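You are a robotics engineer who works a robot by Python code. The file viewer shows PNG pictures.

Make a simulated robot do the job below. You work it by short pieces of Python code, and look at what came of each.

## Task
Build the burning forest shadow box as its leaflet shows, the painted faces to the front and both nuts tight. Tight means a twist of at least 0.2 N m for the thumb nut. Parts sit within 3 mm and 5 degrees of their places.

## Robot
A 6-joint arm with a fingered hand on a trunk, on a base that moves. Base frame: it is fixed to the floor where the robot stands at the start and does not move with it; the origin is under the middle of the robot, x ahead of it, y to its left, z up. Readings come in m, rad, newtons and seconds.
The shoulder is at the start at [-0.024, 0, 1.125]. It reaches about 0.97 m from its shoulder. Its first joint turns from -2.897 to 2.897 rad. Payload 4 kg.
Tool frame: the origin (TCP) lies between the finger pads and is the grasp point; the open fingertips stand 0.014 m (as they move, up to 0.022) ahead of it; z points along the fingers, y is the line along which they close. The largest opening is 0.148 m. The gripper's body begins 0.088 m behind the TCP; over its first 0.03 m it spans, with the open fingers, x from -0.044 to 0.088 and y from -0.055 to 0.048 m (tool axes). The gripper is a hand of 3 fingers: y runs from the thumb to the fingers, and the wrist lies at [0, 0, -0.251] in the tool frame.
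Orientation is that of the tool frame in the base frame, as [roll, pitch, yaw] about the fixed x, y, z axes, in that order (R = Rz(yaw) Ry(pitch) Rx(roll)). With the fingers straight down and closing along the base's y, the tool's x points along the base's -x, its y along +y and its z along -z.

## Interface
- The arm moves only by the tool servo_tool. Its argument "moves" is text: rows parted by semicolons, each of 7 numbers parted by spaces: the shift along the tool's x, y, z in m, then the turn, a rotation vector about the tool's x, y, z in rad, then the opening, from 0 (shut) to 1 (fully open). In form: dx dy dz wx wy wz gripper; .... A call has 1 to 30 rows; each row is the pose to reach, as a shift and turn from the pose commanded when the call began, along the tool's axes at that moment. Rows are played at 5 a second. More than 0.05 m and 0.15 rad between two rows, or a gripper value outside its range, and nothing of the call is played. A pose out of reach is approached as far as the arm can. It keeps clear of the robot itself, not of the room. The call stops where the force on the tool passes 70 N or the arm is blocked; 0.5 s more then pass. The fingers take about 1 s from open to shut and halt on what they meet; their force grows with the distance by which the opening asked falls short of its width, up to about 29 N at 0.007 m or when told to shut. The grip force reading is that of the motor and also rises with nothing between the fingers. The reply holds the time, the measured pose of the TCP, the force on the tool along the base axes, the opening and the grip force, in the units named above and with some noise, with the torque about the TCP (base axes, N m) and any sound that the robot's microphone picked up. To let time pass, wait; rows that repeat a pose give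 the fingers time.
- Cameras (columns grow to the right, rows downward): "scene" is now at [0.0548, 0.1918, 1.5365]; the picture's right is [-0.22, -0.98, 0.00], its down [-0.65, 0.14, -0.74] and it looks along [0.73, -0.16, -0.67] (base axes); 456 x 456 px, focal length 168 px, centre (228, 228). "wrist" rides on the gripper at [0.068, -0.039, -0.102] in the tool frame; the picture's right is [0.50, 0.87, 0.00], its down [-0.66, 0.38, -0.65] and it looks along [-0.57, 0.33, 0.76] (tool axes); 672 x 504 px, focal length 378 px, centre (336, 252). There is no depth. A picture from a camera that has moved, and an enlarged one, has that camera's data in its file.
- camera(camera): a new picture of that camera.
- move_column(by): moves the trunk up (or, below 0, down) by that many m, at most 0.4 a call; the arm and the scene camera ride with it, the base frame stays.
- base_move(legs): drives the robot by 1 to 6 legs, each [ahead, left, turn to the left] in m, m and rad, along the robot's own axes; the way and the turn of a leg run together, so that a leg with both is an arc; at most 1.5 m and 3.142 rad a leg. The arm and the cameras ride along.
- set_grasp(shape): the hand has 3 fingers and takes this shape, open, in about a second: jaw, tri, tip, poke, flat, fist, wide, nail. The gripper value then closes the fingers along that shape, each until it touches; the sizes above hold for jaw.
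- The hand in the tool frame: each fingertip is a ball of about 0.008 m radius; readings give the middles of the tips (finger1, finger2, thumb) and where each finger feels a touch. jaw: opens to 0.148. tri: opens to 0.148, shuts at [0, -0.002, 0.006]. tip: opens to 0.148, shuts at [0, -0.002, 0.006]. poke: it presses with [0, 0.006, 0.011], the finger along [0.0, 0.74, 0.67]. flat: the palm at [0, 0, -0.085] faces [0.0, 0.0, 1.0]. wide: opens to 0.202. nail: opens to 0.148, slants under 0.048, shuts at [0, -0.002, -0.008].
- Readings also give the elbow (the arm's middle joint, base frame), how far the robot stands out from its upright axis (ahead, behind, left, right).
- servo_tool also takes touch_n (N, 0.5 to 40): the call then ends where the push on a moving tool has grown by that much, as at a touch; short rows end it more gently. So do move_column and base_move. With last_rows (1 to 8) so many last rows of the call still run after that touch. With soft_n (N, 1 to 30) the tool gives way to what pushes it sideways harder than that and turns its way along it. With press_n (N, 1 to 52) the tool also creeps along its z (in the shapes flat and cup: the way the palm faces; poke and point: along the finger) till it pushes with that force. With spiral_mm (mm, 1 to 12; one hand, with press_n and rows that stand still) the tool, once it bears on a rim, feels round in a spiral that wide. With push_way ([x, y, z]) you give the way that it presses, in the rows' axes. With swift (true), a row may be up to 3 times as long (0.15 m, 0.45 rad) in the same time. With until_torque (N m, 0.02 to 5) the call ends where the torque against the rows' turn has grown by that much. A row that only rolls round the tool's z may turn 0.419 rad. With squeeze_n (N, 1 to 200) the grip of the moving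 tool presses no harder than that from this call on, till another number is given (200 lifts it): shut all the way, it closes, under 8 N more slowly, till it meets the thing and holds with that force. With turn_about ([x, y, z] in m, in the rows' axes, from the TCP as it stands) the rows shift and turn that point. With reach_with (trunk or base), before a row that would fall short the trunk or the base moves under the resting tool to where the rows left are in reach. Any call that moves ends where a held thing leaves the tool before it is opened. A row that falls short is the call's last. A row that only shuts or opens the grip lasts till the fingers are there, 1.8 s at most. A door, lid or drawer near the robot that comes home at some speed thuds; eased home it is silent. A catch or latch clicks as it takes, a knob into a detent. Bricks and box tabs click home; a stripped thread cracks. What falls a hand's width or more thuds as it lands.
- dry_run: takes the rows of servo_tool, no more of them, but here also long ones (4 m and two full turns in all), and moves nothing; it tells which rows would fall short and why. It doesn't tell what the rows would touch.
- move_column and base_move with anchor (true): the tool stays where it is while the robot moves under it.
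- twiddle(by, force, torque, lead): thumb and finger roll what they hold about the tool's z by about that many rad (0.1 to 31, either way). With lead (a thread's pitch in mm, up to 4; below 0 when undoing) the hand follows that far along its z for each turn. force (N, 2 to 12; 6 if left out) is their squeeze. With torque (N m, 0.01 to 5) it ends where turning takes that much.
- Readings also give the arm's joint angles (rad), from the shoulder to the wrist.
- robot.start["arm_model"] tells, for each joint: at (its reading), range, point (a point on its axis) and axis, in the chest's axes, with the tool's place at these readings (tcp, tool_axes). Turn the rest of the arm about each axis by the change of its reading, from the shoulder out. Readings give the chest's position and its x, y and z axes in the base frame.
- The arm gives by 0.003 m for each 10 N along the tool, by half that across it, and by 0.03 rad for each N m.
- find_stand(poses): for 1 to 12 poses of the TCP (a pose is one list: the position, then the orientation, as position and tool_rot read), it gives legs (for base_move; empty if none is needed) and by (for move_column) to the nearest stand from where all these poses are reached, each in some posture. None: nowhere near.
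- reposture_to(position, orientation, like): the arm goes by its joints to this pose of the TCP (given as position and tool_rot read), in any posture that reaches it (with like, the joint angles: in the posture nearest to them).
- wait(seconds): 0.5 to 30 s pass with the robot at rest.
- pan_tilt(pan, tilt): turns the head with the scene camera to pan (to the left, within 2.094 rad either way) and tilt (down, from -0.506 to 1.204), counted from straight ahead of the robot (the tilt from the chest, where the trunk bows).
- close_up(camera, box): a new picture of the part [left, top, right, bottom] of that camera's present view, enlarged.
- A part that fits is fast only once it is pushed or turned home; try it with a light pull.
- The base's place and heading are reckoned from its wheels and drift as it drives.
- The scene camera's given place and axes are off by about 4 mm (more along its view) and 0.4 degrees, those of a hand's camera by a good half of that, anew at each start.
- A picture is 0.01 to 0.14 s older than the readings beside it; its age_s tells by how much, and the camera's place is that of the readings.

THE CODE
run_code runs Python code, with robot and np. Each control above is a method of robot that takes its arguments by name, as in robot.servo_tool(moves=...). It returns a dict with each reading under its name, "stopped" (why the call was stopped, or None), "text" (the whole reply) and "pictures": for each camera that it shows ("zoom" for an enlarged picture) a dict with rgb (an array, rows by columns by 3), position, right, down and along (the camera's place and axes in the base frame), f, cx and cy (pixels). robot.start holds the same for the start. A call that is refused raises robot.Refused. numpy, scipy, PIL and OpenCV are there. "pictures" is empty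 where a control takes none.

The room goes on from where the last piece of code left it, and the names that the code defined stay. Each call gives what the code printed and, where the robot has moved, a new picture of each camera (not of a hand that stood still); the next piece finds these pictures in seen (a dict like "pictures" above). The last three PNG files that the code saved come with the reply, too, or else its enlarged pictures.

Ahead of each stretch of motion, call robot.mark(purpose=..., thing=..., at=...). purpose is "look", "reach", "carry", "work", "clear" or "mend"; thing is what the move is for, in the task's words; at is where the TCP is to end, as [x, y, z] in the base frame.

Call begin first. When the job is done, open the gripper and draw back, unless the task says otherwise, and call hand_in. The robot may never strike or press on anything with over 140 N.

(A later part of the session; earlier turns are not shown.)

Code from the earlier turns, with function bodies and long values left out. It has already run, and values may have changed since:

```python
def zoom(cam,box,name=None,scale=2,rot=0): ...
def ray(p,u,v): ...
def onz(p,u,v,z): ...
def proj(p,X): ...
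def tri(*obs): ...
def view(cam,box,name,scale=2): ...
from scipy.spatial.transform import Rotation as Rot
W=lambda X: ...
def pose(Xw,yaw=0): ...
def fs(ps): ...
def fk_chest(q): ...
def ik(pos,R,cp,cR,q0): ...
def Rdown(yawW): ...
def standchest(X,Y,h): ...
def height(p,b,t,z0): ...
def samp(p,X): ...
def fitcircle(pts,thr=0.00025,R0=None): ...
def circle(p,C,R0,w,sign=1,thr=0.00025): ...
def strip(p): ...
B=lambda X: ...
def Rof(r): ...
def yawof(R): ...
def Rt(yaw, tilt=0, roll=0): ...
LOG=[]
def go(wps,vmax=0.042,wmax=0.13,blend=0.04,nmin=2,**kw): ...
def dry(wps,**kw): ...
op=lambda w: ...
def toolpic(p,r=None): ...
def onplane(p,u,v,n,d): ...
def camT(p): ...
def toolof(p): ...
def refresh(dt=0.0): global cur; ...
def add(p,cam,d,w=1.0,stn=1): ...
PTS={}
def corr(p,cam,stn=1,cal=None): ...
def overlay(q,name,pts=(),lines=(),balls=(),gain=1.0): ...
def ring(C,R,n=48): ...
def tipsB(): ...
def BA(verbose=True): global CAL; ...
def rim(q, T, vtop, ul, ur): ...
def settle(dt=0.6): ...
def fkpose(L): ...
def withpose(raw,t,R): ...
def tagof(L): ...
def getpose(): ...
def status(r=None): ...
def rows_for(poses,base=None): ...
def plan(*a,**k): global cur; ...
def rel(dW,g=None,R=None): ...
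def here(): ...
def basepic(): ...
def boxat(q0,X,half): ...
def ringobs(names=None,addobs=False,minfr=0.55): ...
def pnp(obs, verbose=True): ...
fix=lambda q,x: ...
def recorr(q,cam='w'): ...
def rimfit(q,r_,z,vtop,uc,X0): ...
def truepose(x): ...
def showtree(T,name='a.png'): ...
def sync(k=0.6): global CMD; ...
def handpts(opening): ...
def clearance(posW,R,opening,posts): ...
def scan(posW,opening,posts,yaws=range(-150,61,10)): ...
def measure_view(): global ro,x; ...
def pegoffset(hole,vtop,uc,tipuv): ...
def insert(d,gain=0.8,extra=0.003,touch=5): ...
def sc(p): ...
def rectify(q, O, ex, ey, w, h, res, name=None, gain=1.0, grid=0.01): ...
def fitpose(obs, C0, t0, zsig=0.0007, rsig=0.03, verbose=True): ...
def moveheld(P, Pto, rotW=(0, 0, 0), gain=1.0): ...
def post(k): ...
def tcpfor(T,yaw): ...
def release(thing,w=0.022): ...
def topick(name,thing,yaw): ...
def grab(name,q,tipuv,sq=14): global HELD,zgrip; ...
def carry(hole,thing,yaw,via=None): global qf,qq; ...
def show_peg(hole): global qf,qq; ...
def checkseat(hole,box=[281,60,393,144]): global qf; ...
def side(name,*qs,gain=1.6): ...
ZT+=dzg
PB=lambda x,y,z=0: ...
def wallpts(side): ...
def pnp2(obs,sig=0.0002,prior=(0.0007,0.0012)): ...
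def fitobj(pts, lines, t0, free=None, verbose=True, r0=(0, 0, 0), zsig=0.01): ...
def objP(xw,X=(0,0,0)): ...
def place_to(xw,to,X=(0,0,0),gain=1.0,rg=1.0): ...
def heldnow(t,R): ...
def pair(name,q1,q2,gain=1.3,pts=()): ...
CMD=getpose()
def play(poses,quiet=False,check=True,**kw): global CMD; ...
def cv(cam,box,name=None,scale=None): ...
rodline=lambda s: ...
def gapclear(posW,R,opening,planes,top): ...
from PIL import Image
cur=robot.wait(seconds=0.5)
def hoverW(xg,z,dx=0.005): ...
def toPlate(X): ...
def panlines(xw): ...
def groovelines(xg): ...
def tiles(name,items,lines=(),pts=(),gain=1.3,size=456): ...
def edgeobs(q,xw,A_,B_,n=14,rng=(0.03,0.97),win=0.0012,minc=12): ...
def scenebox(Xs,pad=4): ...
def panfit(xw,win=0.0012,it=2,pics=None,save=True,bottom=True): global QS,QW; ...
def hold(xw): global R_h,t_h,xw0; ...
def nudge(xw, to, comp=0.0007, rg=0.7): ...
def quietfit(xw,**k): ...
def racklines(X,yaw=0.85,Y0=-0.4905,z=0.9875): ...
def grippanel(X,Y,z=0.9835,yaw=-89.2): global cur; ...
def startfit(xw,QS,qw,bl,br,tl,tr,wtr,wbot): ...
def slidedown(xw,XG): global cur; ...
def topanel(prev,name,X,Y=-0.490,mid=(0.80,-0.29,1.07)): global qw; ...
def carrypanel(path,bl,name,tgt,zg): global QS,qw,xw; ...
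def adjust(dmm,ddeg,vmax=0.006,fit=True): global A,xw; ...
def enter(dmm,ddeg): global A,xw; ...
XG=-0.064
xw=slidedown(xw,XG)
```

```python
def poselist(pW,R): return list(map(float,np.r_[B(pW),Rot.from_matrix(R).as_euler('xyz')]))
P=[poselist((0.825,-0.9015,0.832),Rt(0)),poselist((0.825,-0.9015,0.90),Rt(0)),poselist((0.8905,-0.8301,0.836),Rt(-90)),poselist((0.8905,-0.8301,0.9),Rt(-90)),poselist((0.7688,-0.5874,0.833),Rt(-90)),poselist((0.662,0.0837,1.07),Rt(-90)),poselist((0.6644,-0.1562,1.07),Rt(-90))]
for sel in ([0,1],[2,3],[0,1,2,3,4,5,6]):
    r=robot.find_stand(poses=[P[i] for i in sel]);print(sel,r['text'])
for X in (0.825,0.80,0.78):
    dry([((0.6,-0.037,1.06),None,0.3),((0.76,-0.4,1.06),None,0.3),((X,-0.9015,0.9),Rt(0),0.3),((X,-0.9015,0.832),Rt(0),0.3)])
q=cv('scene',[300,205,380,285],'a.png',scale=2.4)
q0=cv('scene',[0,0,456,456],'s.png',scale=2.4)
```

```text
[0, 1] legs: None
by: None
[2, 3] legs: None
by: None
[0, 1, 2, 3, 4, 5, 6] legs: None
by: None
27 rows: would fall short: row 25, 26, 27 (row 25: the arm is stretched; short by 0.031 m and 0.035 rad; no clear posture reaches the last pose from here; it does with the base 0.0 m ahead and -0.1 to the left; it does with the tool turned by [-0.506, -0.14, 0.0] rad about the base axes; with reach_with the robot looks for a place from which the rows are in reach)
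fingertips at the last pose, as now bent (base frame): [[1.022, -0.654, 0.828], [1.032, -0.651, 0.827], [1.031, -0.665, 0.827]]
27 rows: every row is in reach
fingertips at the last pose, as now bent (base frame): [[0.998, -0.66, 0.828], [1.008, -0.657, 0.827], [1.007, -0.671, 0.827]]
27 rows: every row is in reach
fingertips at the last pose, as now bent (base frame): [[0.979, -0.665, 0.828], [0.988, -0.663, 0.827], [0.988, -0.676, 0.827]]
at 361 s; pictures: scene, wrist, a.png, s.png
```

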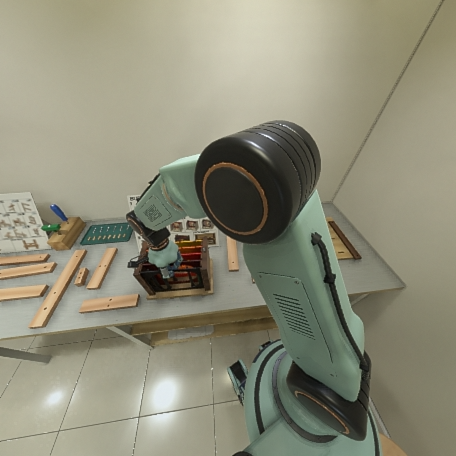

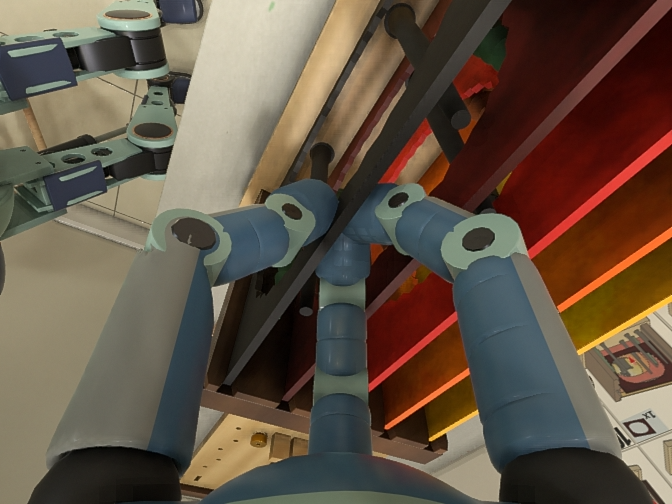

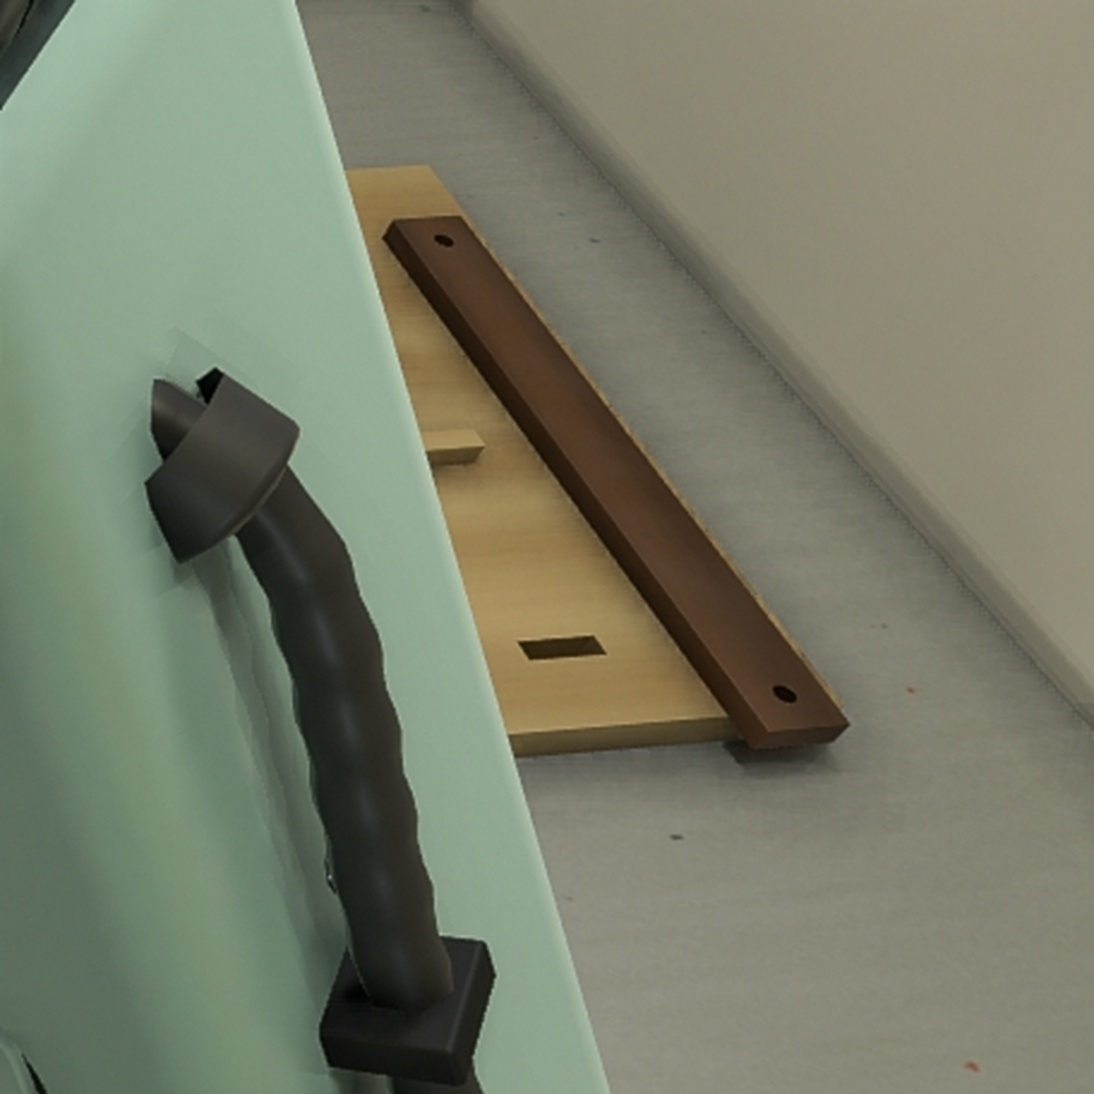

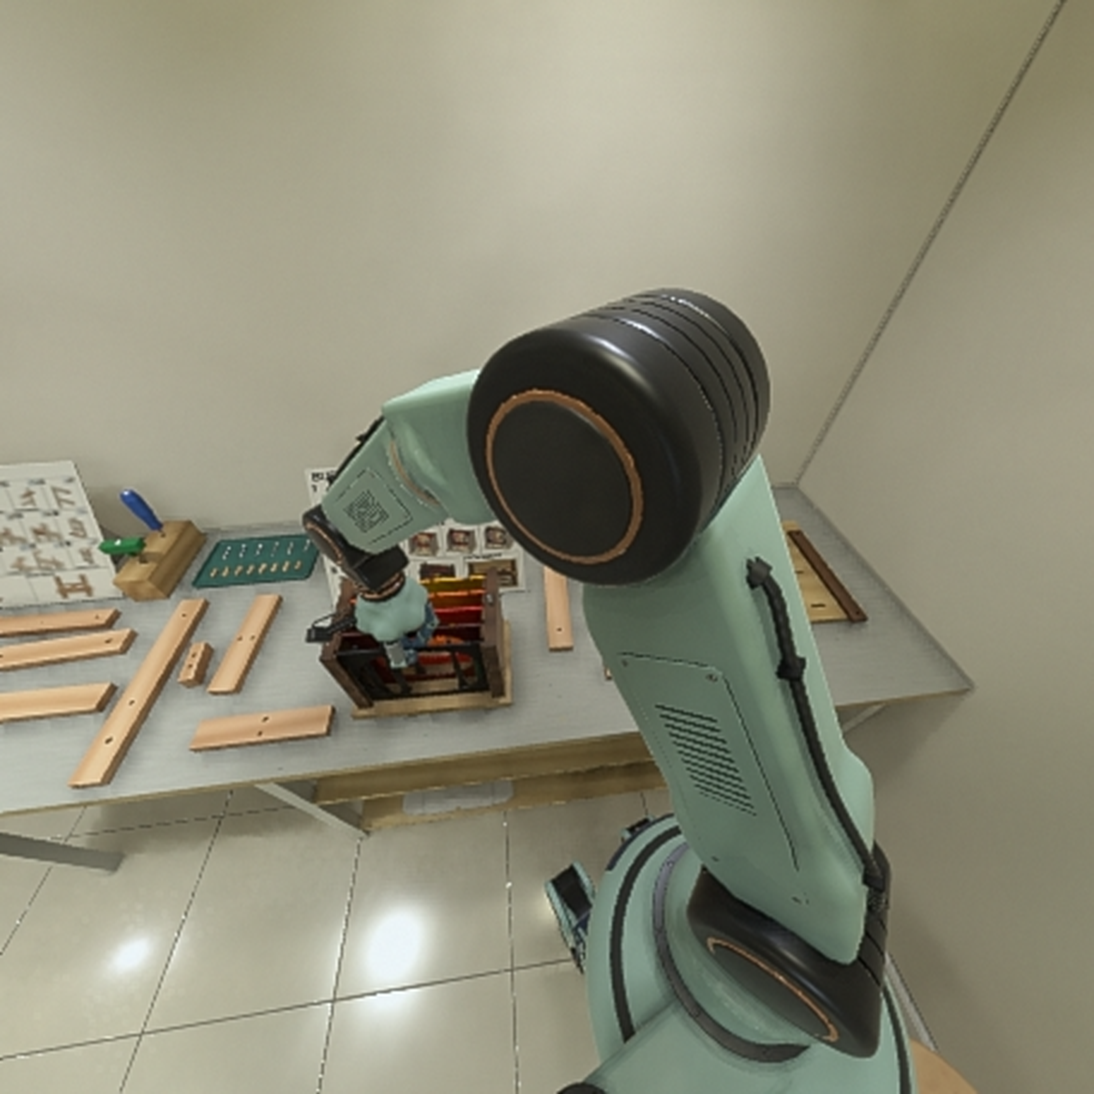

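```python
b1=W(onz(q,751.5,748.5,ZT));b2=W(onz(q,835.5,740.5,ZT));b3=W(onz(q,384.5,238.5,ZT));print(b1,b2,b3)
for zt in (0.8284,0.8294,0.8304):
    print(zt,[W(onz(q,u+.5,v+.5,zt))[:2].round(4) for u,v in((757,733),(849,724),(393,221),(462,216),(784,693),(443,240))])
print('block end',W(onz(q,477,462,ZT)),W(onz(q,484,446,ZT+0.008)),W(onz(q,474,430,ZT+0.008)))
print('tray corner',W(onz(q,428,166,ZT)))
for z in(0.3,0.45,0.6): print('stool',z,W(onz(q0,915,1043,z)).round(3),W(onz(q0,968,1088,z)).round(3))
print('floor things',W(onz(q0,890,960,0)).round(3),W(onz(q0,930,1045,0)).round(3), 'feet',W(onz(q0,565,870,0.03)).round(3),W(onz(q0,632,822,0.03)).round(3))
print(PTS['bar1'],PTS['bar2'],W(PTS['bar1']),W(PTS['bar2']))
q2=cv('scene',[345,245,367,267],'a.png',scale=2)
q3=cv('scene',[320,213,342,235],'b.png',scale=2)
```

```text
[ 0.6903 -0.8872  0.8184] [ 0.6911 -0.92    0.8184] [ 0.9588 -0.885   0.8184]
0.8284 [array([ 0.6904, -0.8838]), array([ 0.6914, -0.9195]), array([ 0.9593, -0.8849]), array([ 0.96  , -0.9171]), array([ 0.7062, -0.9042]), array([ 0.946 , -0.9009])]
0.8294 [array([ 0.6898, -0.8828]), array([ 0.6908, -0.9185]), array([ 0.9584, -0.884 ]), array([ 0.959 , -0.9161]), array([ 0.7056, -0.9032]), array([ 0.945 , -0.8999])]
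0.8304 [array([ 0.6893, -0.8819]), array([ 0.6902, -0.9175]), array([ 0.9574, -0.883 ]), array([ 0.958 , -0.9151]), array([ 0.705 , -0.9023]), array([ 0.9441, -0.8989])]
block end [ 0.8301 -0.8583  0.8184] [ 0.8318 -0.8583  0.8264] [ 0.8404 -0.8587  0.8264]
tray corner [ 1.0034 -0.9286  0.8184]
stool 0.3 [ 0.065 -0.918  0.3  ] [ 0.007 -0.978  0.3  ]
stool 0.45 [ 0.091 -0.832  0.45 ] [ 0.04  -0.885  0.45 ]
stool 0.6 [ 0.116 -0.747  0.6  ] [ 0.072 -0.792  0.6  ]
floor things [ 0.153 -1.122  0.   ] [ 0.008 -1.122  0.   ] feet [ 0.407 -0.279  0.03 ] [ 0.507 -0.501  0.03 ]
[ 0.9152 -0.6899  0.8292] [ 1.1448 -0.6245  0.8304] [ 0.7055 -0.9033  0.8292] [ 0.9442 -0.8996  0.8304]
at 361 s; pictures: a.png, b.png
```

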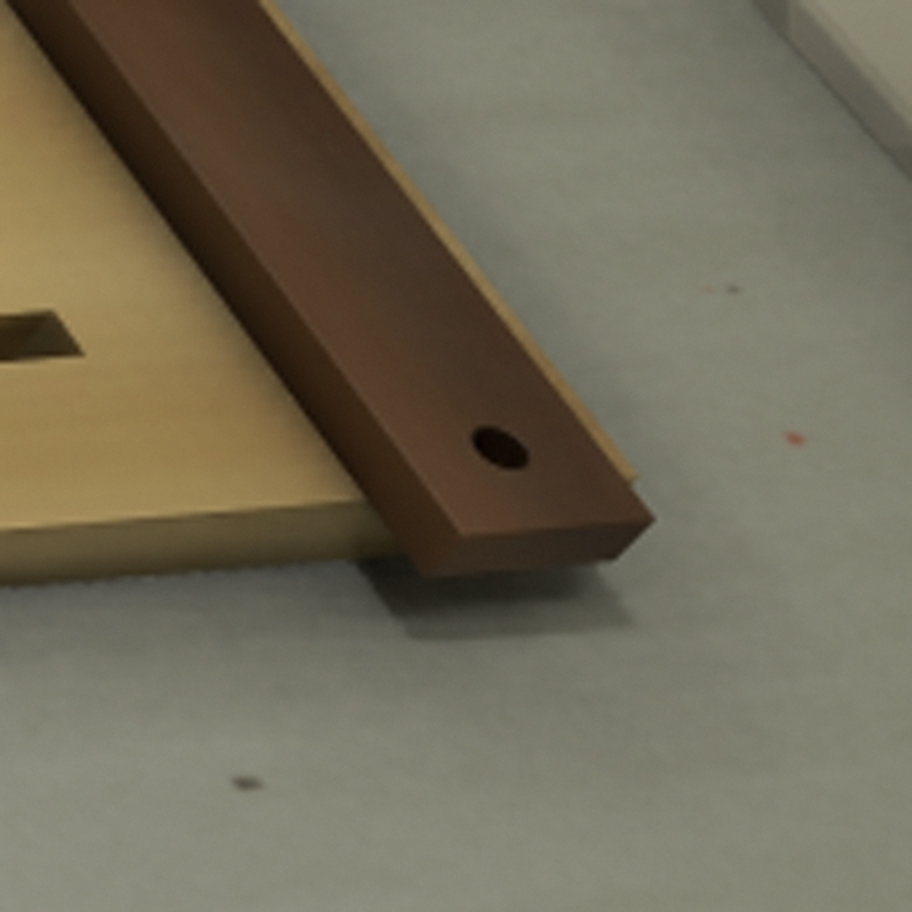

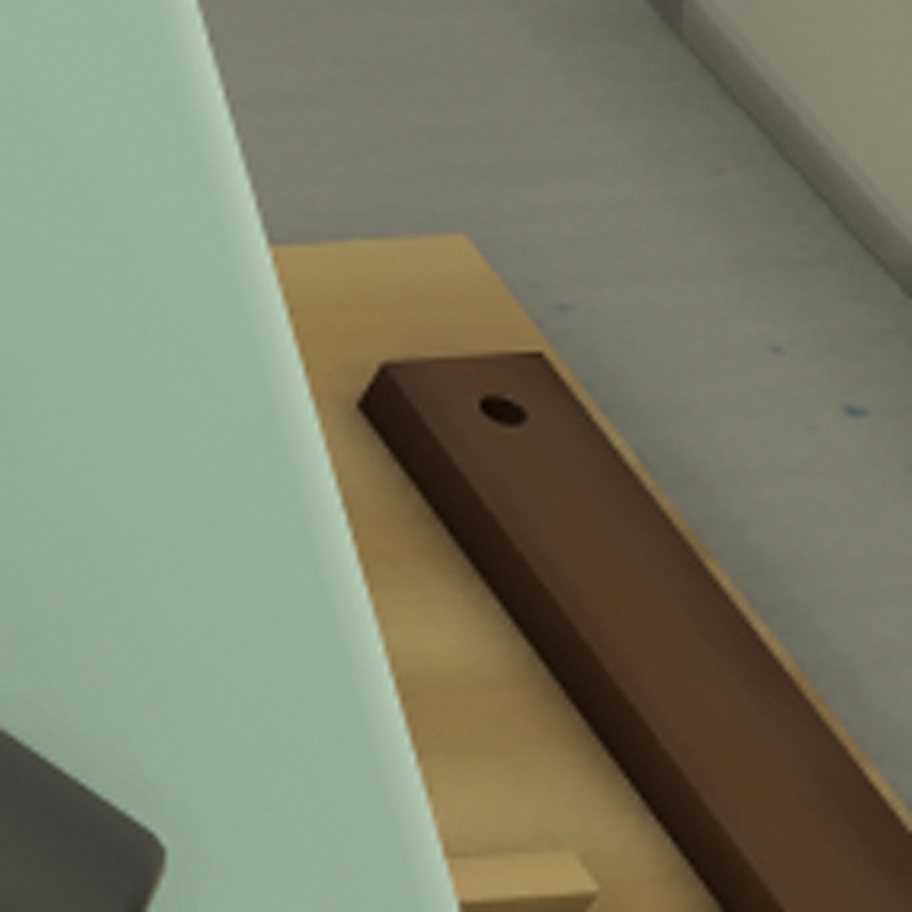

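```python
release('black panel',0.018)
h0=W(CMD[0]);gb=np.array([0.802,-0.8942,0.8325])
robot.mark(purpose='reach',thing='top bar',at=list(B(gb)))
go([((h0[0],h0[1],1.025),Rt(-90),op(0.018)),((h0[0]+0.005,h0[1]-0.005,1.07),None,None),((0.72,-0.33,1.07),None,None),((0.79,-0.80,0.96),None,None),((gb[0],gb[1],0.91),Rt(0.7),op(0.062)),((gb[0],gb[1],0.86),Rt(0.7),op(0.062))],blend=[0.01,0.03,0.12,0.08,0.03])
BL=0.134;BWd=0.016;BT=0.010
def barlinesW(c,yaw):
    Rz=Rot.from_euler('z',yaw,degrees=True)
    return [[B(np.array(c)+Rz.apply([a*BL,b*BWd,z])) for a,b in((1,1),(1,-1),(-1,-1),(-1,1),(1,1))] for z in(0,BT)]
qw=cv('wrist',[0,0,672,504],scale=2);overlay(qw,'c.png',lines=barlinesW((0.825,-0.9025,ZT),0.7),gain=1.3)
QS=cv('scene',[135,215,225,305],scale=2.4);overlay(QS,'a.png',gain=1.4)
print(cur['fingertips'])
```

```text
t 367.5 pos [ 0.802  -0.8921  0.8591] rpy [-0.03  0.4   0.85] F [-0.3 -0.  -0.1] T [ 0.03  0.   -0.01] open 0.0613 grip 0.0 q7 -2.37 stop None
    err [ 0.   2.1 -0.9] [-0.03  0.4   0.15]
[[0.0341, 0.0185, 0.0064], [-0.033, 0.0189, 0.0062], [-0.0004, -0.039, 0.0051]]
at 368 s; pictures: scene, wrist, c.png, a.png
```

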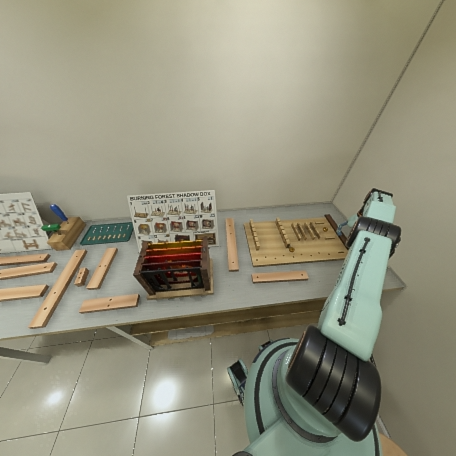

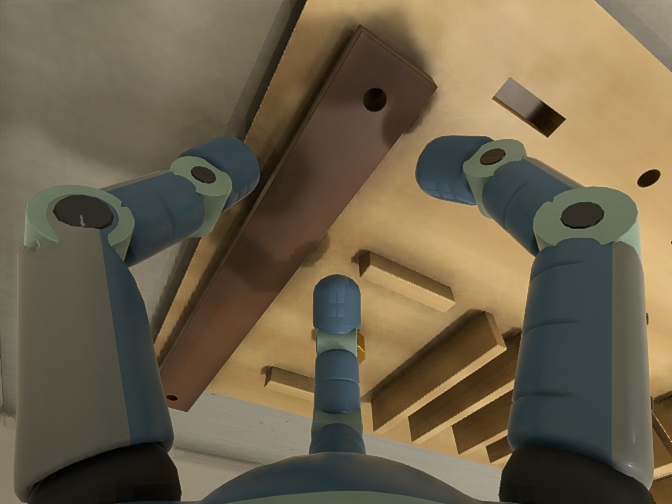

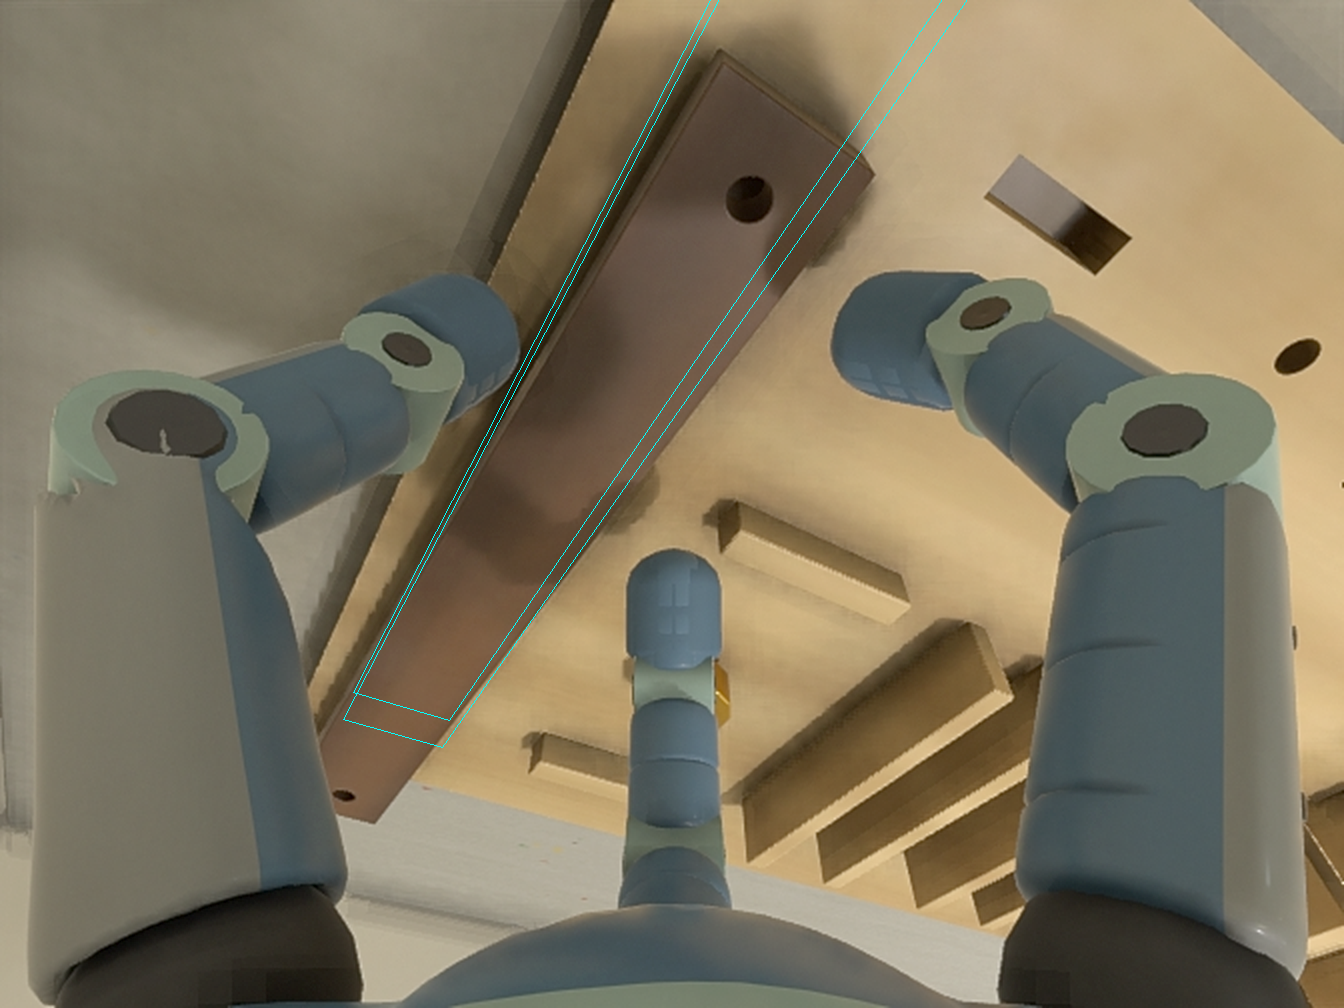

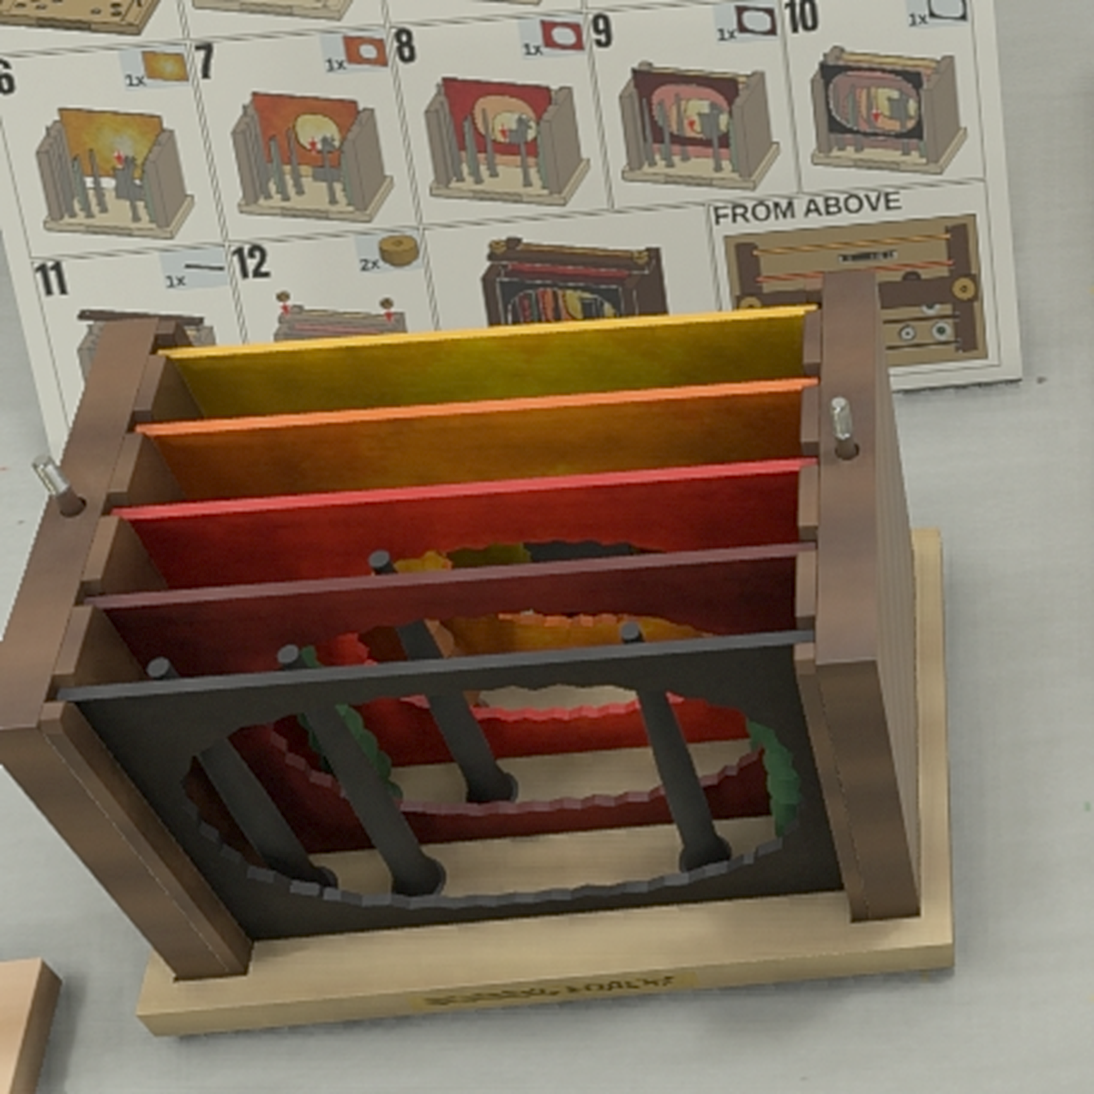

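```python
print(cur['text'])
for uv in [(722,54),(874,175),(749,199),(344,795),(374,823)]:
    print(uv,W(onz(qw,uv[0]+.5,uv[1]+.5,ZT+BT)).round(4))
print('slot',[W(onz(qw,u,v,ZT)).round(4) for u,v in((1020,154),(1132,237),(1096,274),(986,197))],'hole',W(onz(qw,1298,356,ZT)).round(4))
print('old slot',[W(onz(q,u,v,ZT)).round(4) for u,v in((519,641),(595,635),(607,653),(529,659))])
print('block',W(onz(qw,721,550,ZT+0.008)).round(4),W(onz(qw,736,503,ZT+0.008)).round(4))
print({k:W(v).round(4) for k,v in PTS.items() if W(v)[1]<-0.55})
q2=cv('scene',[240,185,380,325],'a.png',scale=2.4)
q3=cv('scene',[310,200,366,256],'b.png',scale=2.4)
```

```text
clock: 367.5
position: [1.0048, -0.6553, 0.858]
tool_rot: [-3.14, -0.006, -2.867]
wrist_force: [-0.3, -0.1, -0.1]
wrist_torque: [0.03, 0.01, -0.01]
opening: 0.0613
grip_force: 0.0
shape: jaw
fingertips: [[0.0341, 0.0185, 0.0064], [-0.033, 0.0189, 0.0062], [-0.0004, -0.039, 0.0051]]
joint angles: [1.145, 1.304, 0.0, 0.49, 0.12, 1.299, -2.37]
elbow: [0.7083, -0.4849, 1.1672]
joints allow a turn about the tool's z of: [5.236, -0.524]
trunk travel left (down, up): [-0.275, 0.042]
robot x, y, heading: [0.3954, -0.3007, 0.652]
stands out: [0.344, 0.278, 0.359, 0.726]
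chest position: [0.352, -0.3327, 1.1305]
chest axes: [[0.7878, 0.6015, -0.1322], [-0.6068, 0.7948, 0.0001], [0.1052, 0.0802, 0.9912]]
head pan, tilt: [-0.471, 0.801]
stops so far: 1
(722, 54) [ 0.7491 -0.9152  0.8284]
(874, 175) [ 0.7508 -0.883   0.8284]
(749, 199) [ 0.7651 -0.899   0.8284]
(344, 795) [ 1.0051 -0.9041  0.8284]
(374, 823) [ 1.0198 -0.8892  0.8284]
slot [array([ 0.7359, -0.8591,  0.8184]), array([ 0.7354, -0.8288,  0.8184]), array([ 0.744 , -0.8286,  0.8184]), array([ 0.7444, -0.8587,  0.8184])] hole [ 0.734  -0.7757  0.8184]
old slot [array([ 0.7433, -0.8279,  0.8184]), array([ 0.7436, -0.8583,  0.8184]), array([ 0.7353, -0.8582,  0.8184]), array([ 0.735 , -0.8272,  0.8184])]
block [ 0.8401 -0.8555  0.8264] [ 0.8253 -0.861   0.8264]
{'k2t': array([ 0.7297, -0.5851,  0.9763]), 'k3t': array([ 0.7422, -0.6316,  0.9764]), 'nut1': array([ 0.7688, -0.5874,  0.8346]), 'o2t': array([ 0.7321, -0.6802,  0.902 ]), 'g3t': array([ 0.7456, -0.7276,  0.9509]), 'k4t': array([ 0.7335, -0.7742,  0.975 ]), 'bar1': array([ 0.7055, -0.9033,  0.8292]), 'bar2': array([ 0.9442, -0.8996,  0.8304]), 'nut2': array([ 0.8905, -0.8301,  0.8383]), 'orTR': array([ 0.8205, -0.6015,  0.9873]), 'w1BL': array([ 0.9697, -0.6615,  0.9948]), 'w1FL': array([ 0.8148, -0.659 ,  0.9981]), 'w1FR': array([ 0.8164, -0.6766,  0.9974]), 'w1h': array([ 0.893 , -0.6686,  0.9968]), 'w2BL': array([ 0.9706, -0.7417,  0.995 ]), 'w2FL': array([ 0.8169, -0.7402,  0.997 ]), 'w2FR': array([ 0.8187, -0.7577,  0.9962]), 'w2h': array([ 0.8941, -0.7491,  0.9966])}
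at 368 s; pictures: a.png, b.png
```

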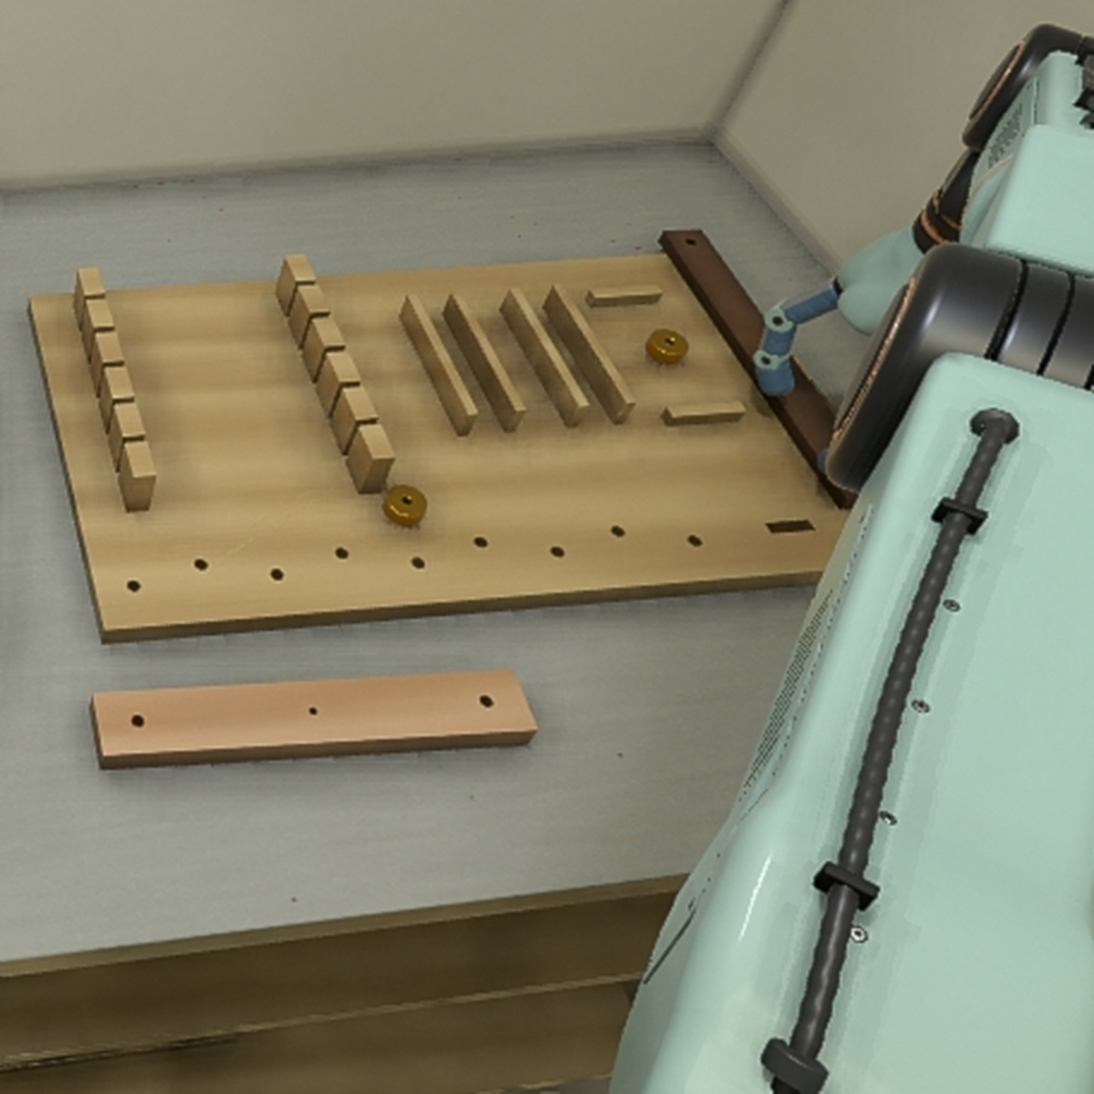

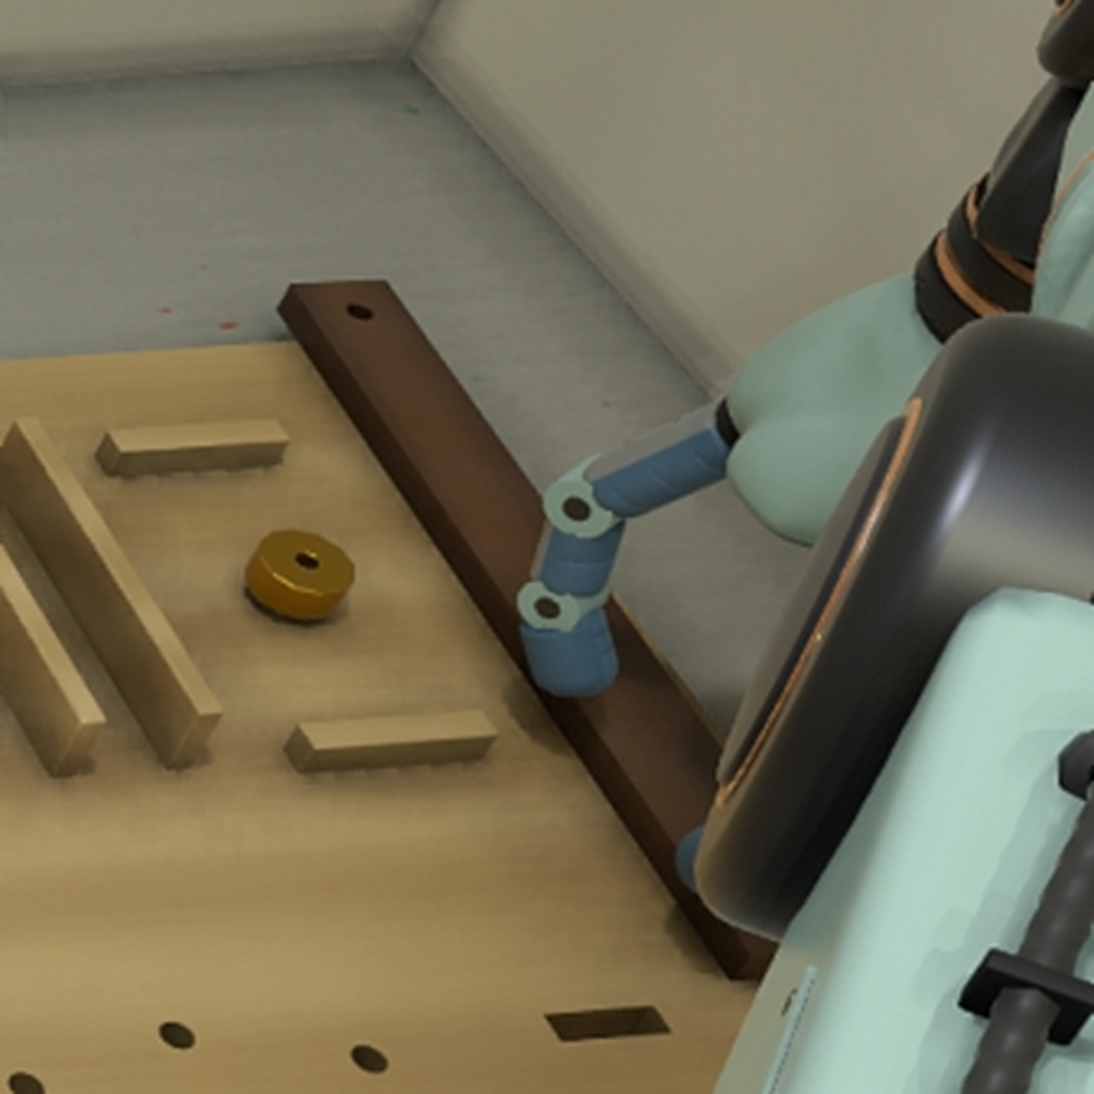

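```python
REF=[cv('scene',b_,scale=1) for b_ in ([130,225,206,301],[160,225,236,301],[240,215,316,291],[275,205,351,281],[60,255,136,331])]
oldcur=dict(cur)
hd=np.radians(22.36)
print(np.degrees(cur['robot x, y, heading'][2])-15 if 'robot x, y, heading' in cur else list(cur.keys()))
```

```text
22.35684824252968
at 368 s; pictures: 789_zoom.png, 790_zoom.png, 791_zoom.png
```

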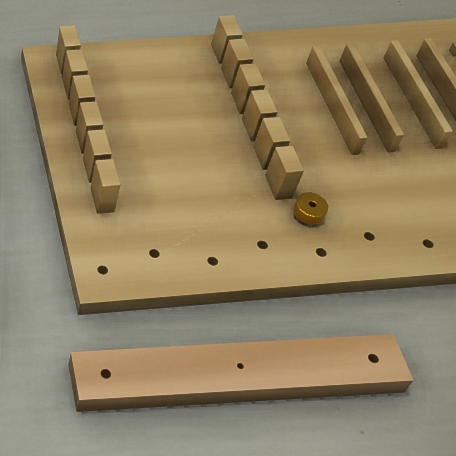

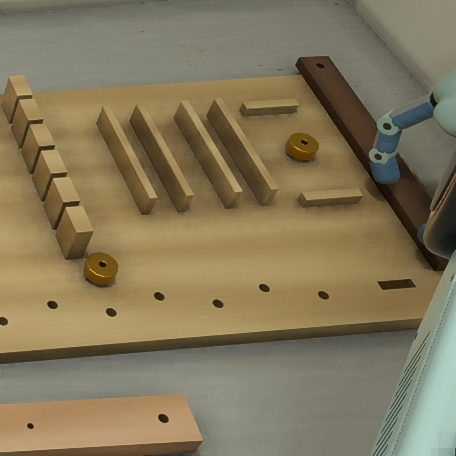

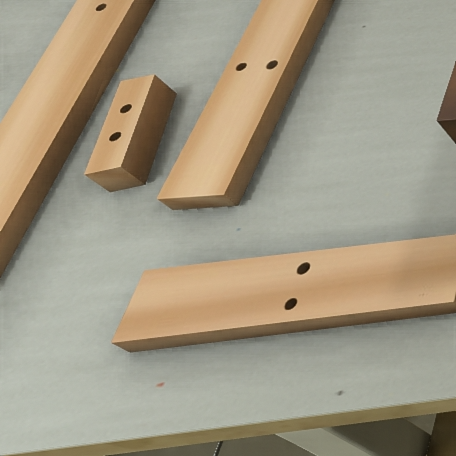

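```python
q4=cv('scene',[300,300,456,456],'a.png',scale=2)
q5=cv('scene',[200,300,330,430],'b.png',scale=2)
```

```text
at 368 s; pictures: a.png, b.png
```

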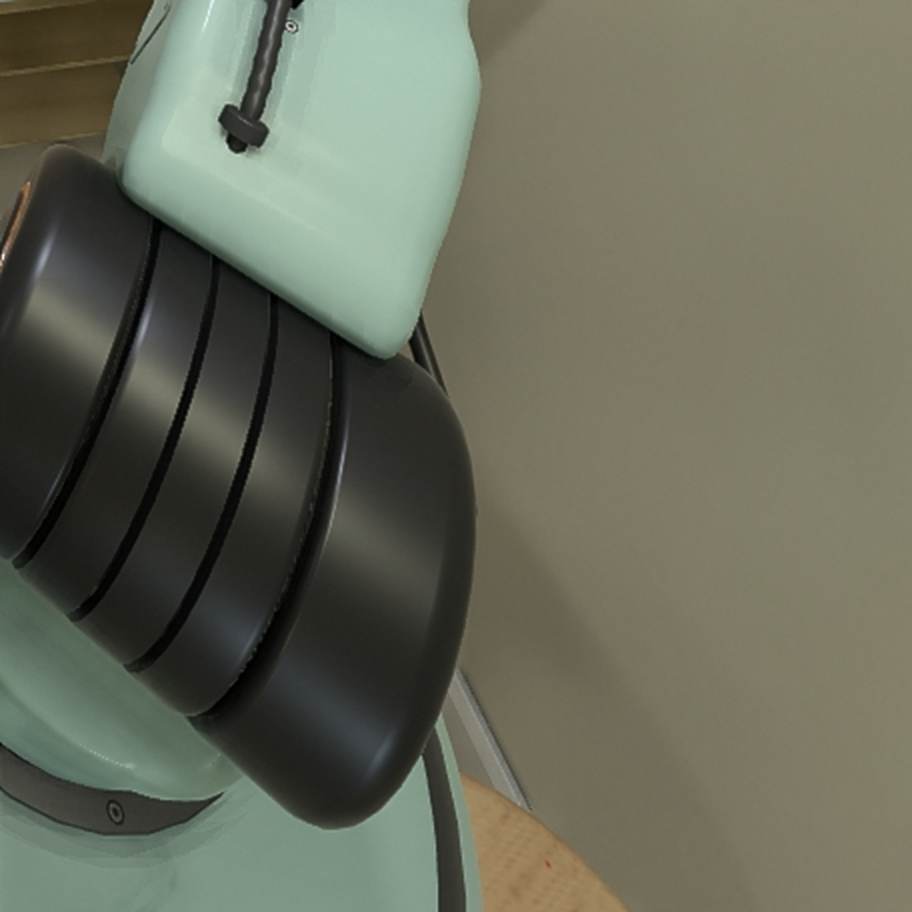

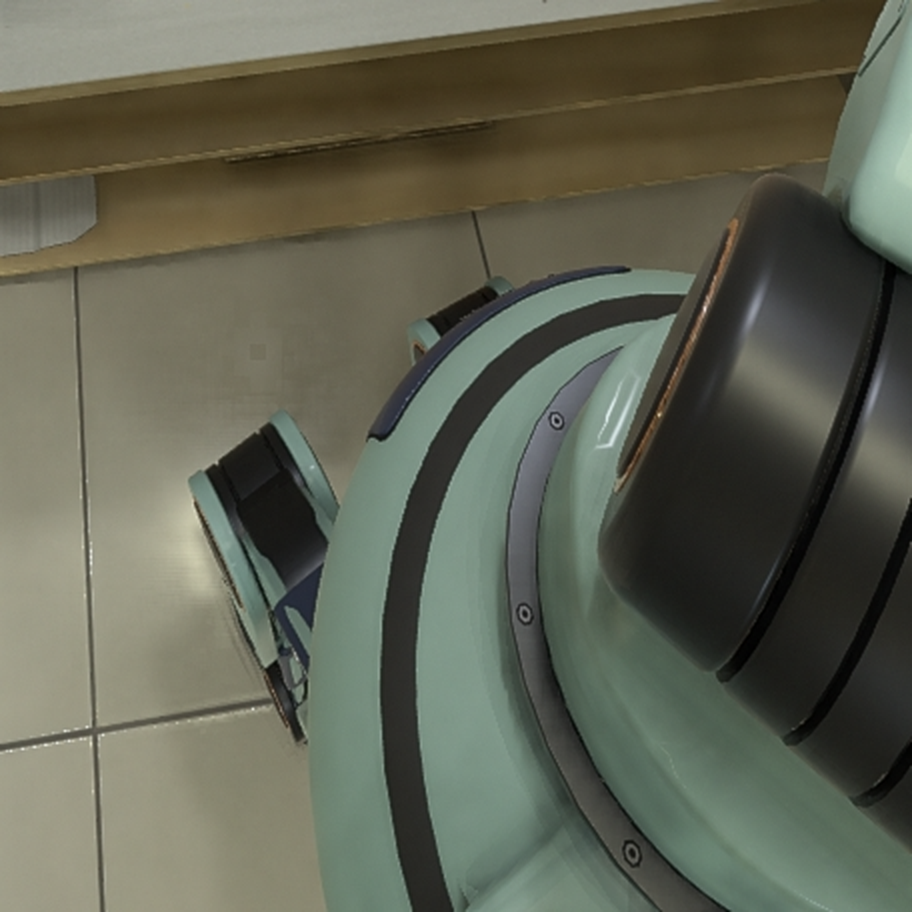

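```python
ps=robot.start['pictures']['scene']
Image.fromarray(ps['rgb']).resize((1140,1140),Image.LANCZOS).save('a.png')
arc=[(463,774),(500,793),(531,812),(570,847),(600,880),(627,910)]
for z in(0.1,0.3,0.45,0.6,0.72):
    Pn=np.array([W(onz(q4,u,v,z))[:2] for u,v in arc])
    s=np.linalg.lstsq(np.c_[2*Pn,np.ones(len(Pn))],(Pn**2).sum(1),rcond=None)[0];print(z,s[:2].round(3),np.sqrt(s[2]+s[:2]@s[:2]).round(3),proj(ps,B([*s[:2],z])).round(0)*2.5)
print([ (L['clock'],L['stands out']) for L in LOG[:3]], robot.start.get('stands out'))
```

```text
0.1 [-0.109 -0.971] 0.158 [955.  862.5]
0.3 [-0.056 -0.865] 0.136 [957.5 840. ]
0.45 [-0.015 -0.786] 0.12 [960. 820.]
0.6 [ 0.025 -0.707] 0.103 [960. 795.]
0.72 [ 0.057 -0.644] 0.09 [962.5 772.5]
[(15.6, [0.414, 0.278, 0.359, 0.32]), (17.5, [0.42, 0.278, 0.359, 0.314]), (18.9, [0.416, 0.278, 0.359, 0.315])] [0.398, 0.278, 0.351, 0.26]
at 368 s; pictures: a.png
```

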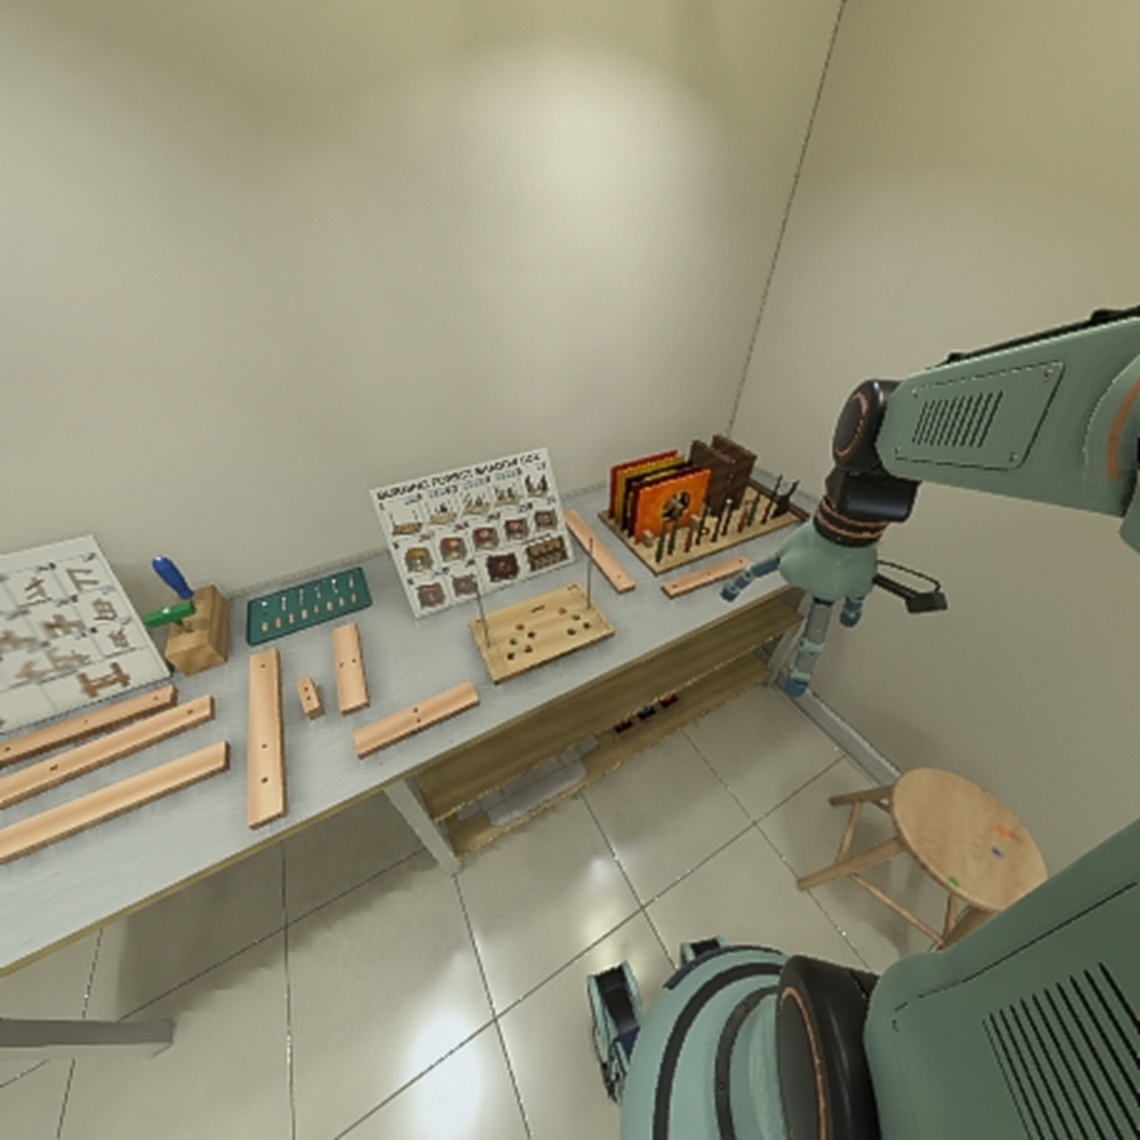

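```python
seat=[(893,795),(905,773),(935,769),(990,790),(1030,835),(1046,875),(985,912),(940,885),(905,842)]
for z in(0.4,0.45,0.5):
    Pn=np.array([W(onz(ps,u/2.5,v/2.5,z))[:2] for u,v in seat])
    s=np.linalg.lstsq(np.c_[2*Pn,np.ones(len(Pn))],(Pn**2).sum(1),rcond=None)[0];rad=np.sqrt(s[2]+s[:2]@s[:2])
    Pa=np.array([W(onz(q4,u,v,z))[:2] for u,v in arc])
    print(z,s[:2].round(3),rad.round(3),(np.linalg.norm(Pa-s[:2],axis=1)-rad).round(3))
feet=[W(onz(ps,u/2.5,v/2.5,0))[:2] for u,v in((801,886),(832,801),(935,960))];print(np.round(feet,3))
h=np.radians(22.357);Rb=np.array([[np.cos(h),np.sin(h)],[-np.sin(h),np.cos(h)]])
for c0 in ((0.304,-0.393),(0.304,-0.468)):
    print('feet in robot axes',[(Rb@(f-np.array(c0))).round(3) for f in feet],'seat',(Rb@(s[:2]-np.array(c0))).round(3))
```

```text
0.4 [-0.045 -0.813] 0.155 [-0.015 -0.017 -0.017 -0.02  -0.022 -0.022]
0.45 [-0.038 -0.77 ] 0.148 [-0.001 -0.001  0.    -0.001 -0.003 -0.003]
0.5 [-0.032 -0.726] 0.141 [0.014 0.016 0.018 0.017 0.016 0.016]
[[ 0.052 -0.578]
 [ 0.168 -0.864]
 [-0.228 -0.764]]
feet in robot axes [array([-0.303, -0.075]), array([-0.305, -0.384]), array([-0.633, -0.141])] seat [-0.437 -0.181]
feet in robot axes [array([-0.275, -0.005]), array([-0.277, -0.315]), array([-0.604, -0.072])] seat [-0.409 -0.111]
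at 368 s; pictures: none, as the robot has not moved
```

```python
robot.mark(purpose='reach',thing='top bar',at=list(B([0.862,-0.893,0.8325])))
cur=robot.base_move(legs=[[-0.0285,-0.0694,0.0]],anchor=True)
print(cur['text']);print(here(),yawof(getpose()[1]))
print(W([*cur['robot x, y, heading'][:2],0]))
```

```text
clock: 369.9
position: [1.0044, -0.653, 0.8589]
tool_rot: [-3.137, -0.005, -2.865]
wrist_force: [0.6, 0.6, 0.8]
wrist_torque: [-0.02, 0.0, -0.06]
opening: 0.0613
grip_force: 0.1
shape: jaw
fingertips: [[0.0341, 0.0185, 0.0064], [-0.033, 0.0189, 0.0062], [-0.0004, -0.039, 0.0051]]
joint angles: [1.063, 1.049, 0.0, 1.005, 0.129, 1.028, -2.321]
elbow: [0.7225, -0.5107, 1.2548]
trunk travel left (down, up): [-0.275, 0.042]
robot x, y, heading: [0.4095, -0.3704, 0.656]
stands out: [0.373, 0.278, 0.359, 0.657]
chest position: [0.369, -0.4035, 1.13]
chest axes: [[0.7867, 0.6029, -0.1325], [-0.6083, 0.7937, -0.0002], [0.105, 0.0807, 0.9912]]
head pan, tilt: [-0.471, 0.801]
stops so far: 1
[ 0.8015 -0.8894  0.859 ] [-0.2053  0.2711  0.9153]
[ 0.2997 -0.4638  0.    ]
at 370 s; pictures: scene, wrist
```

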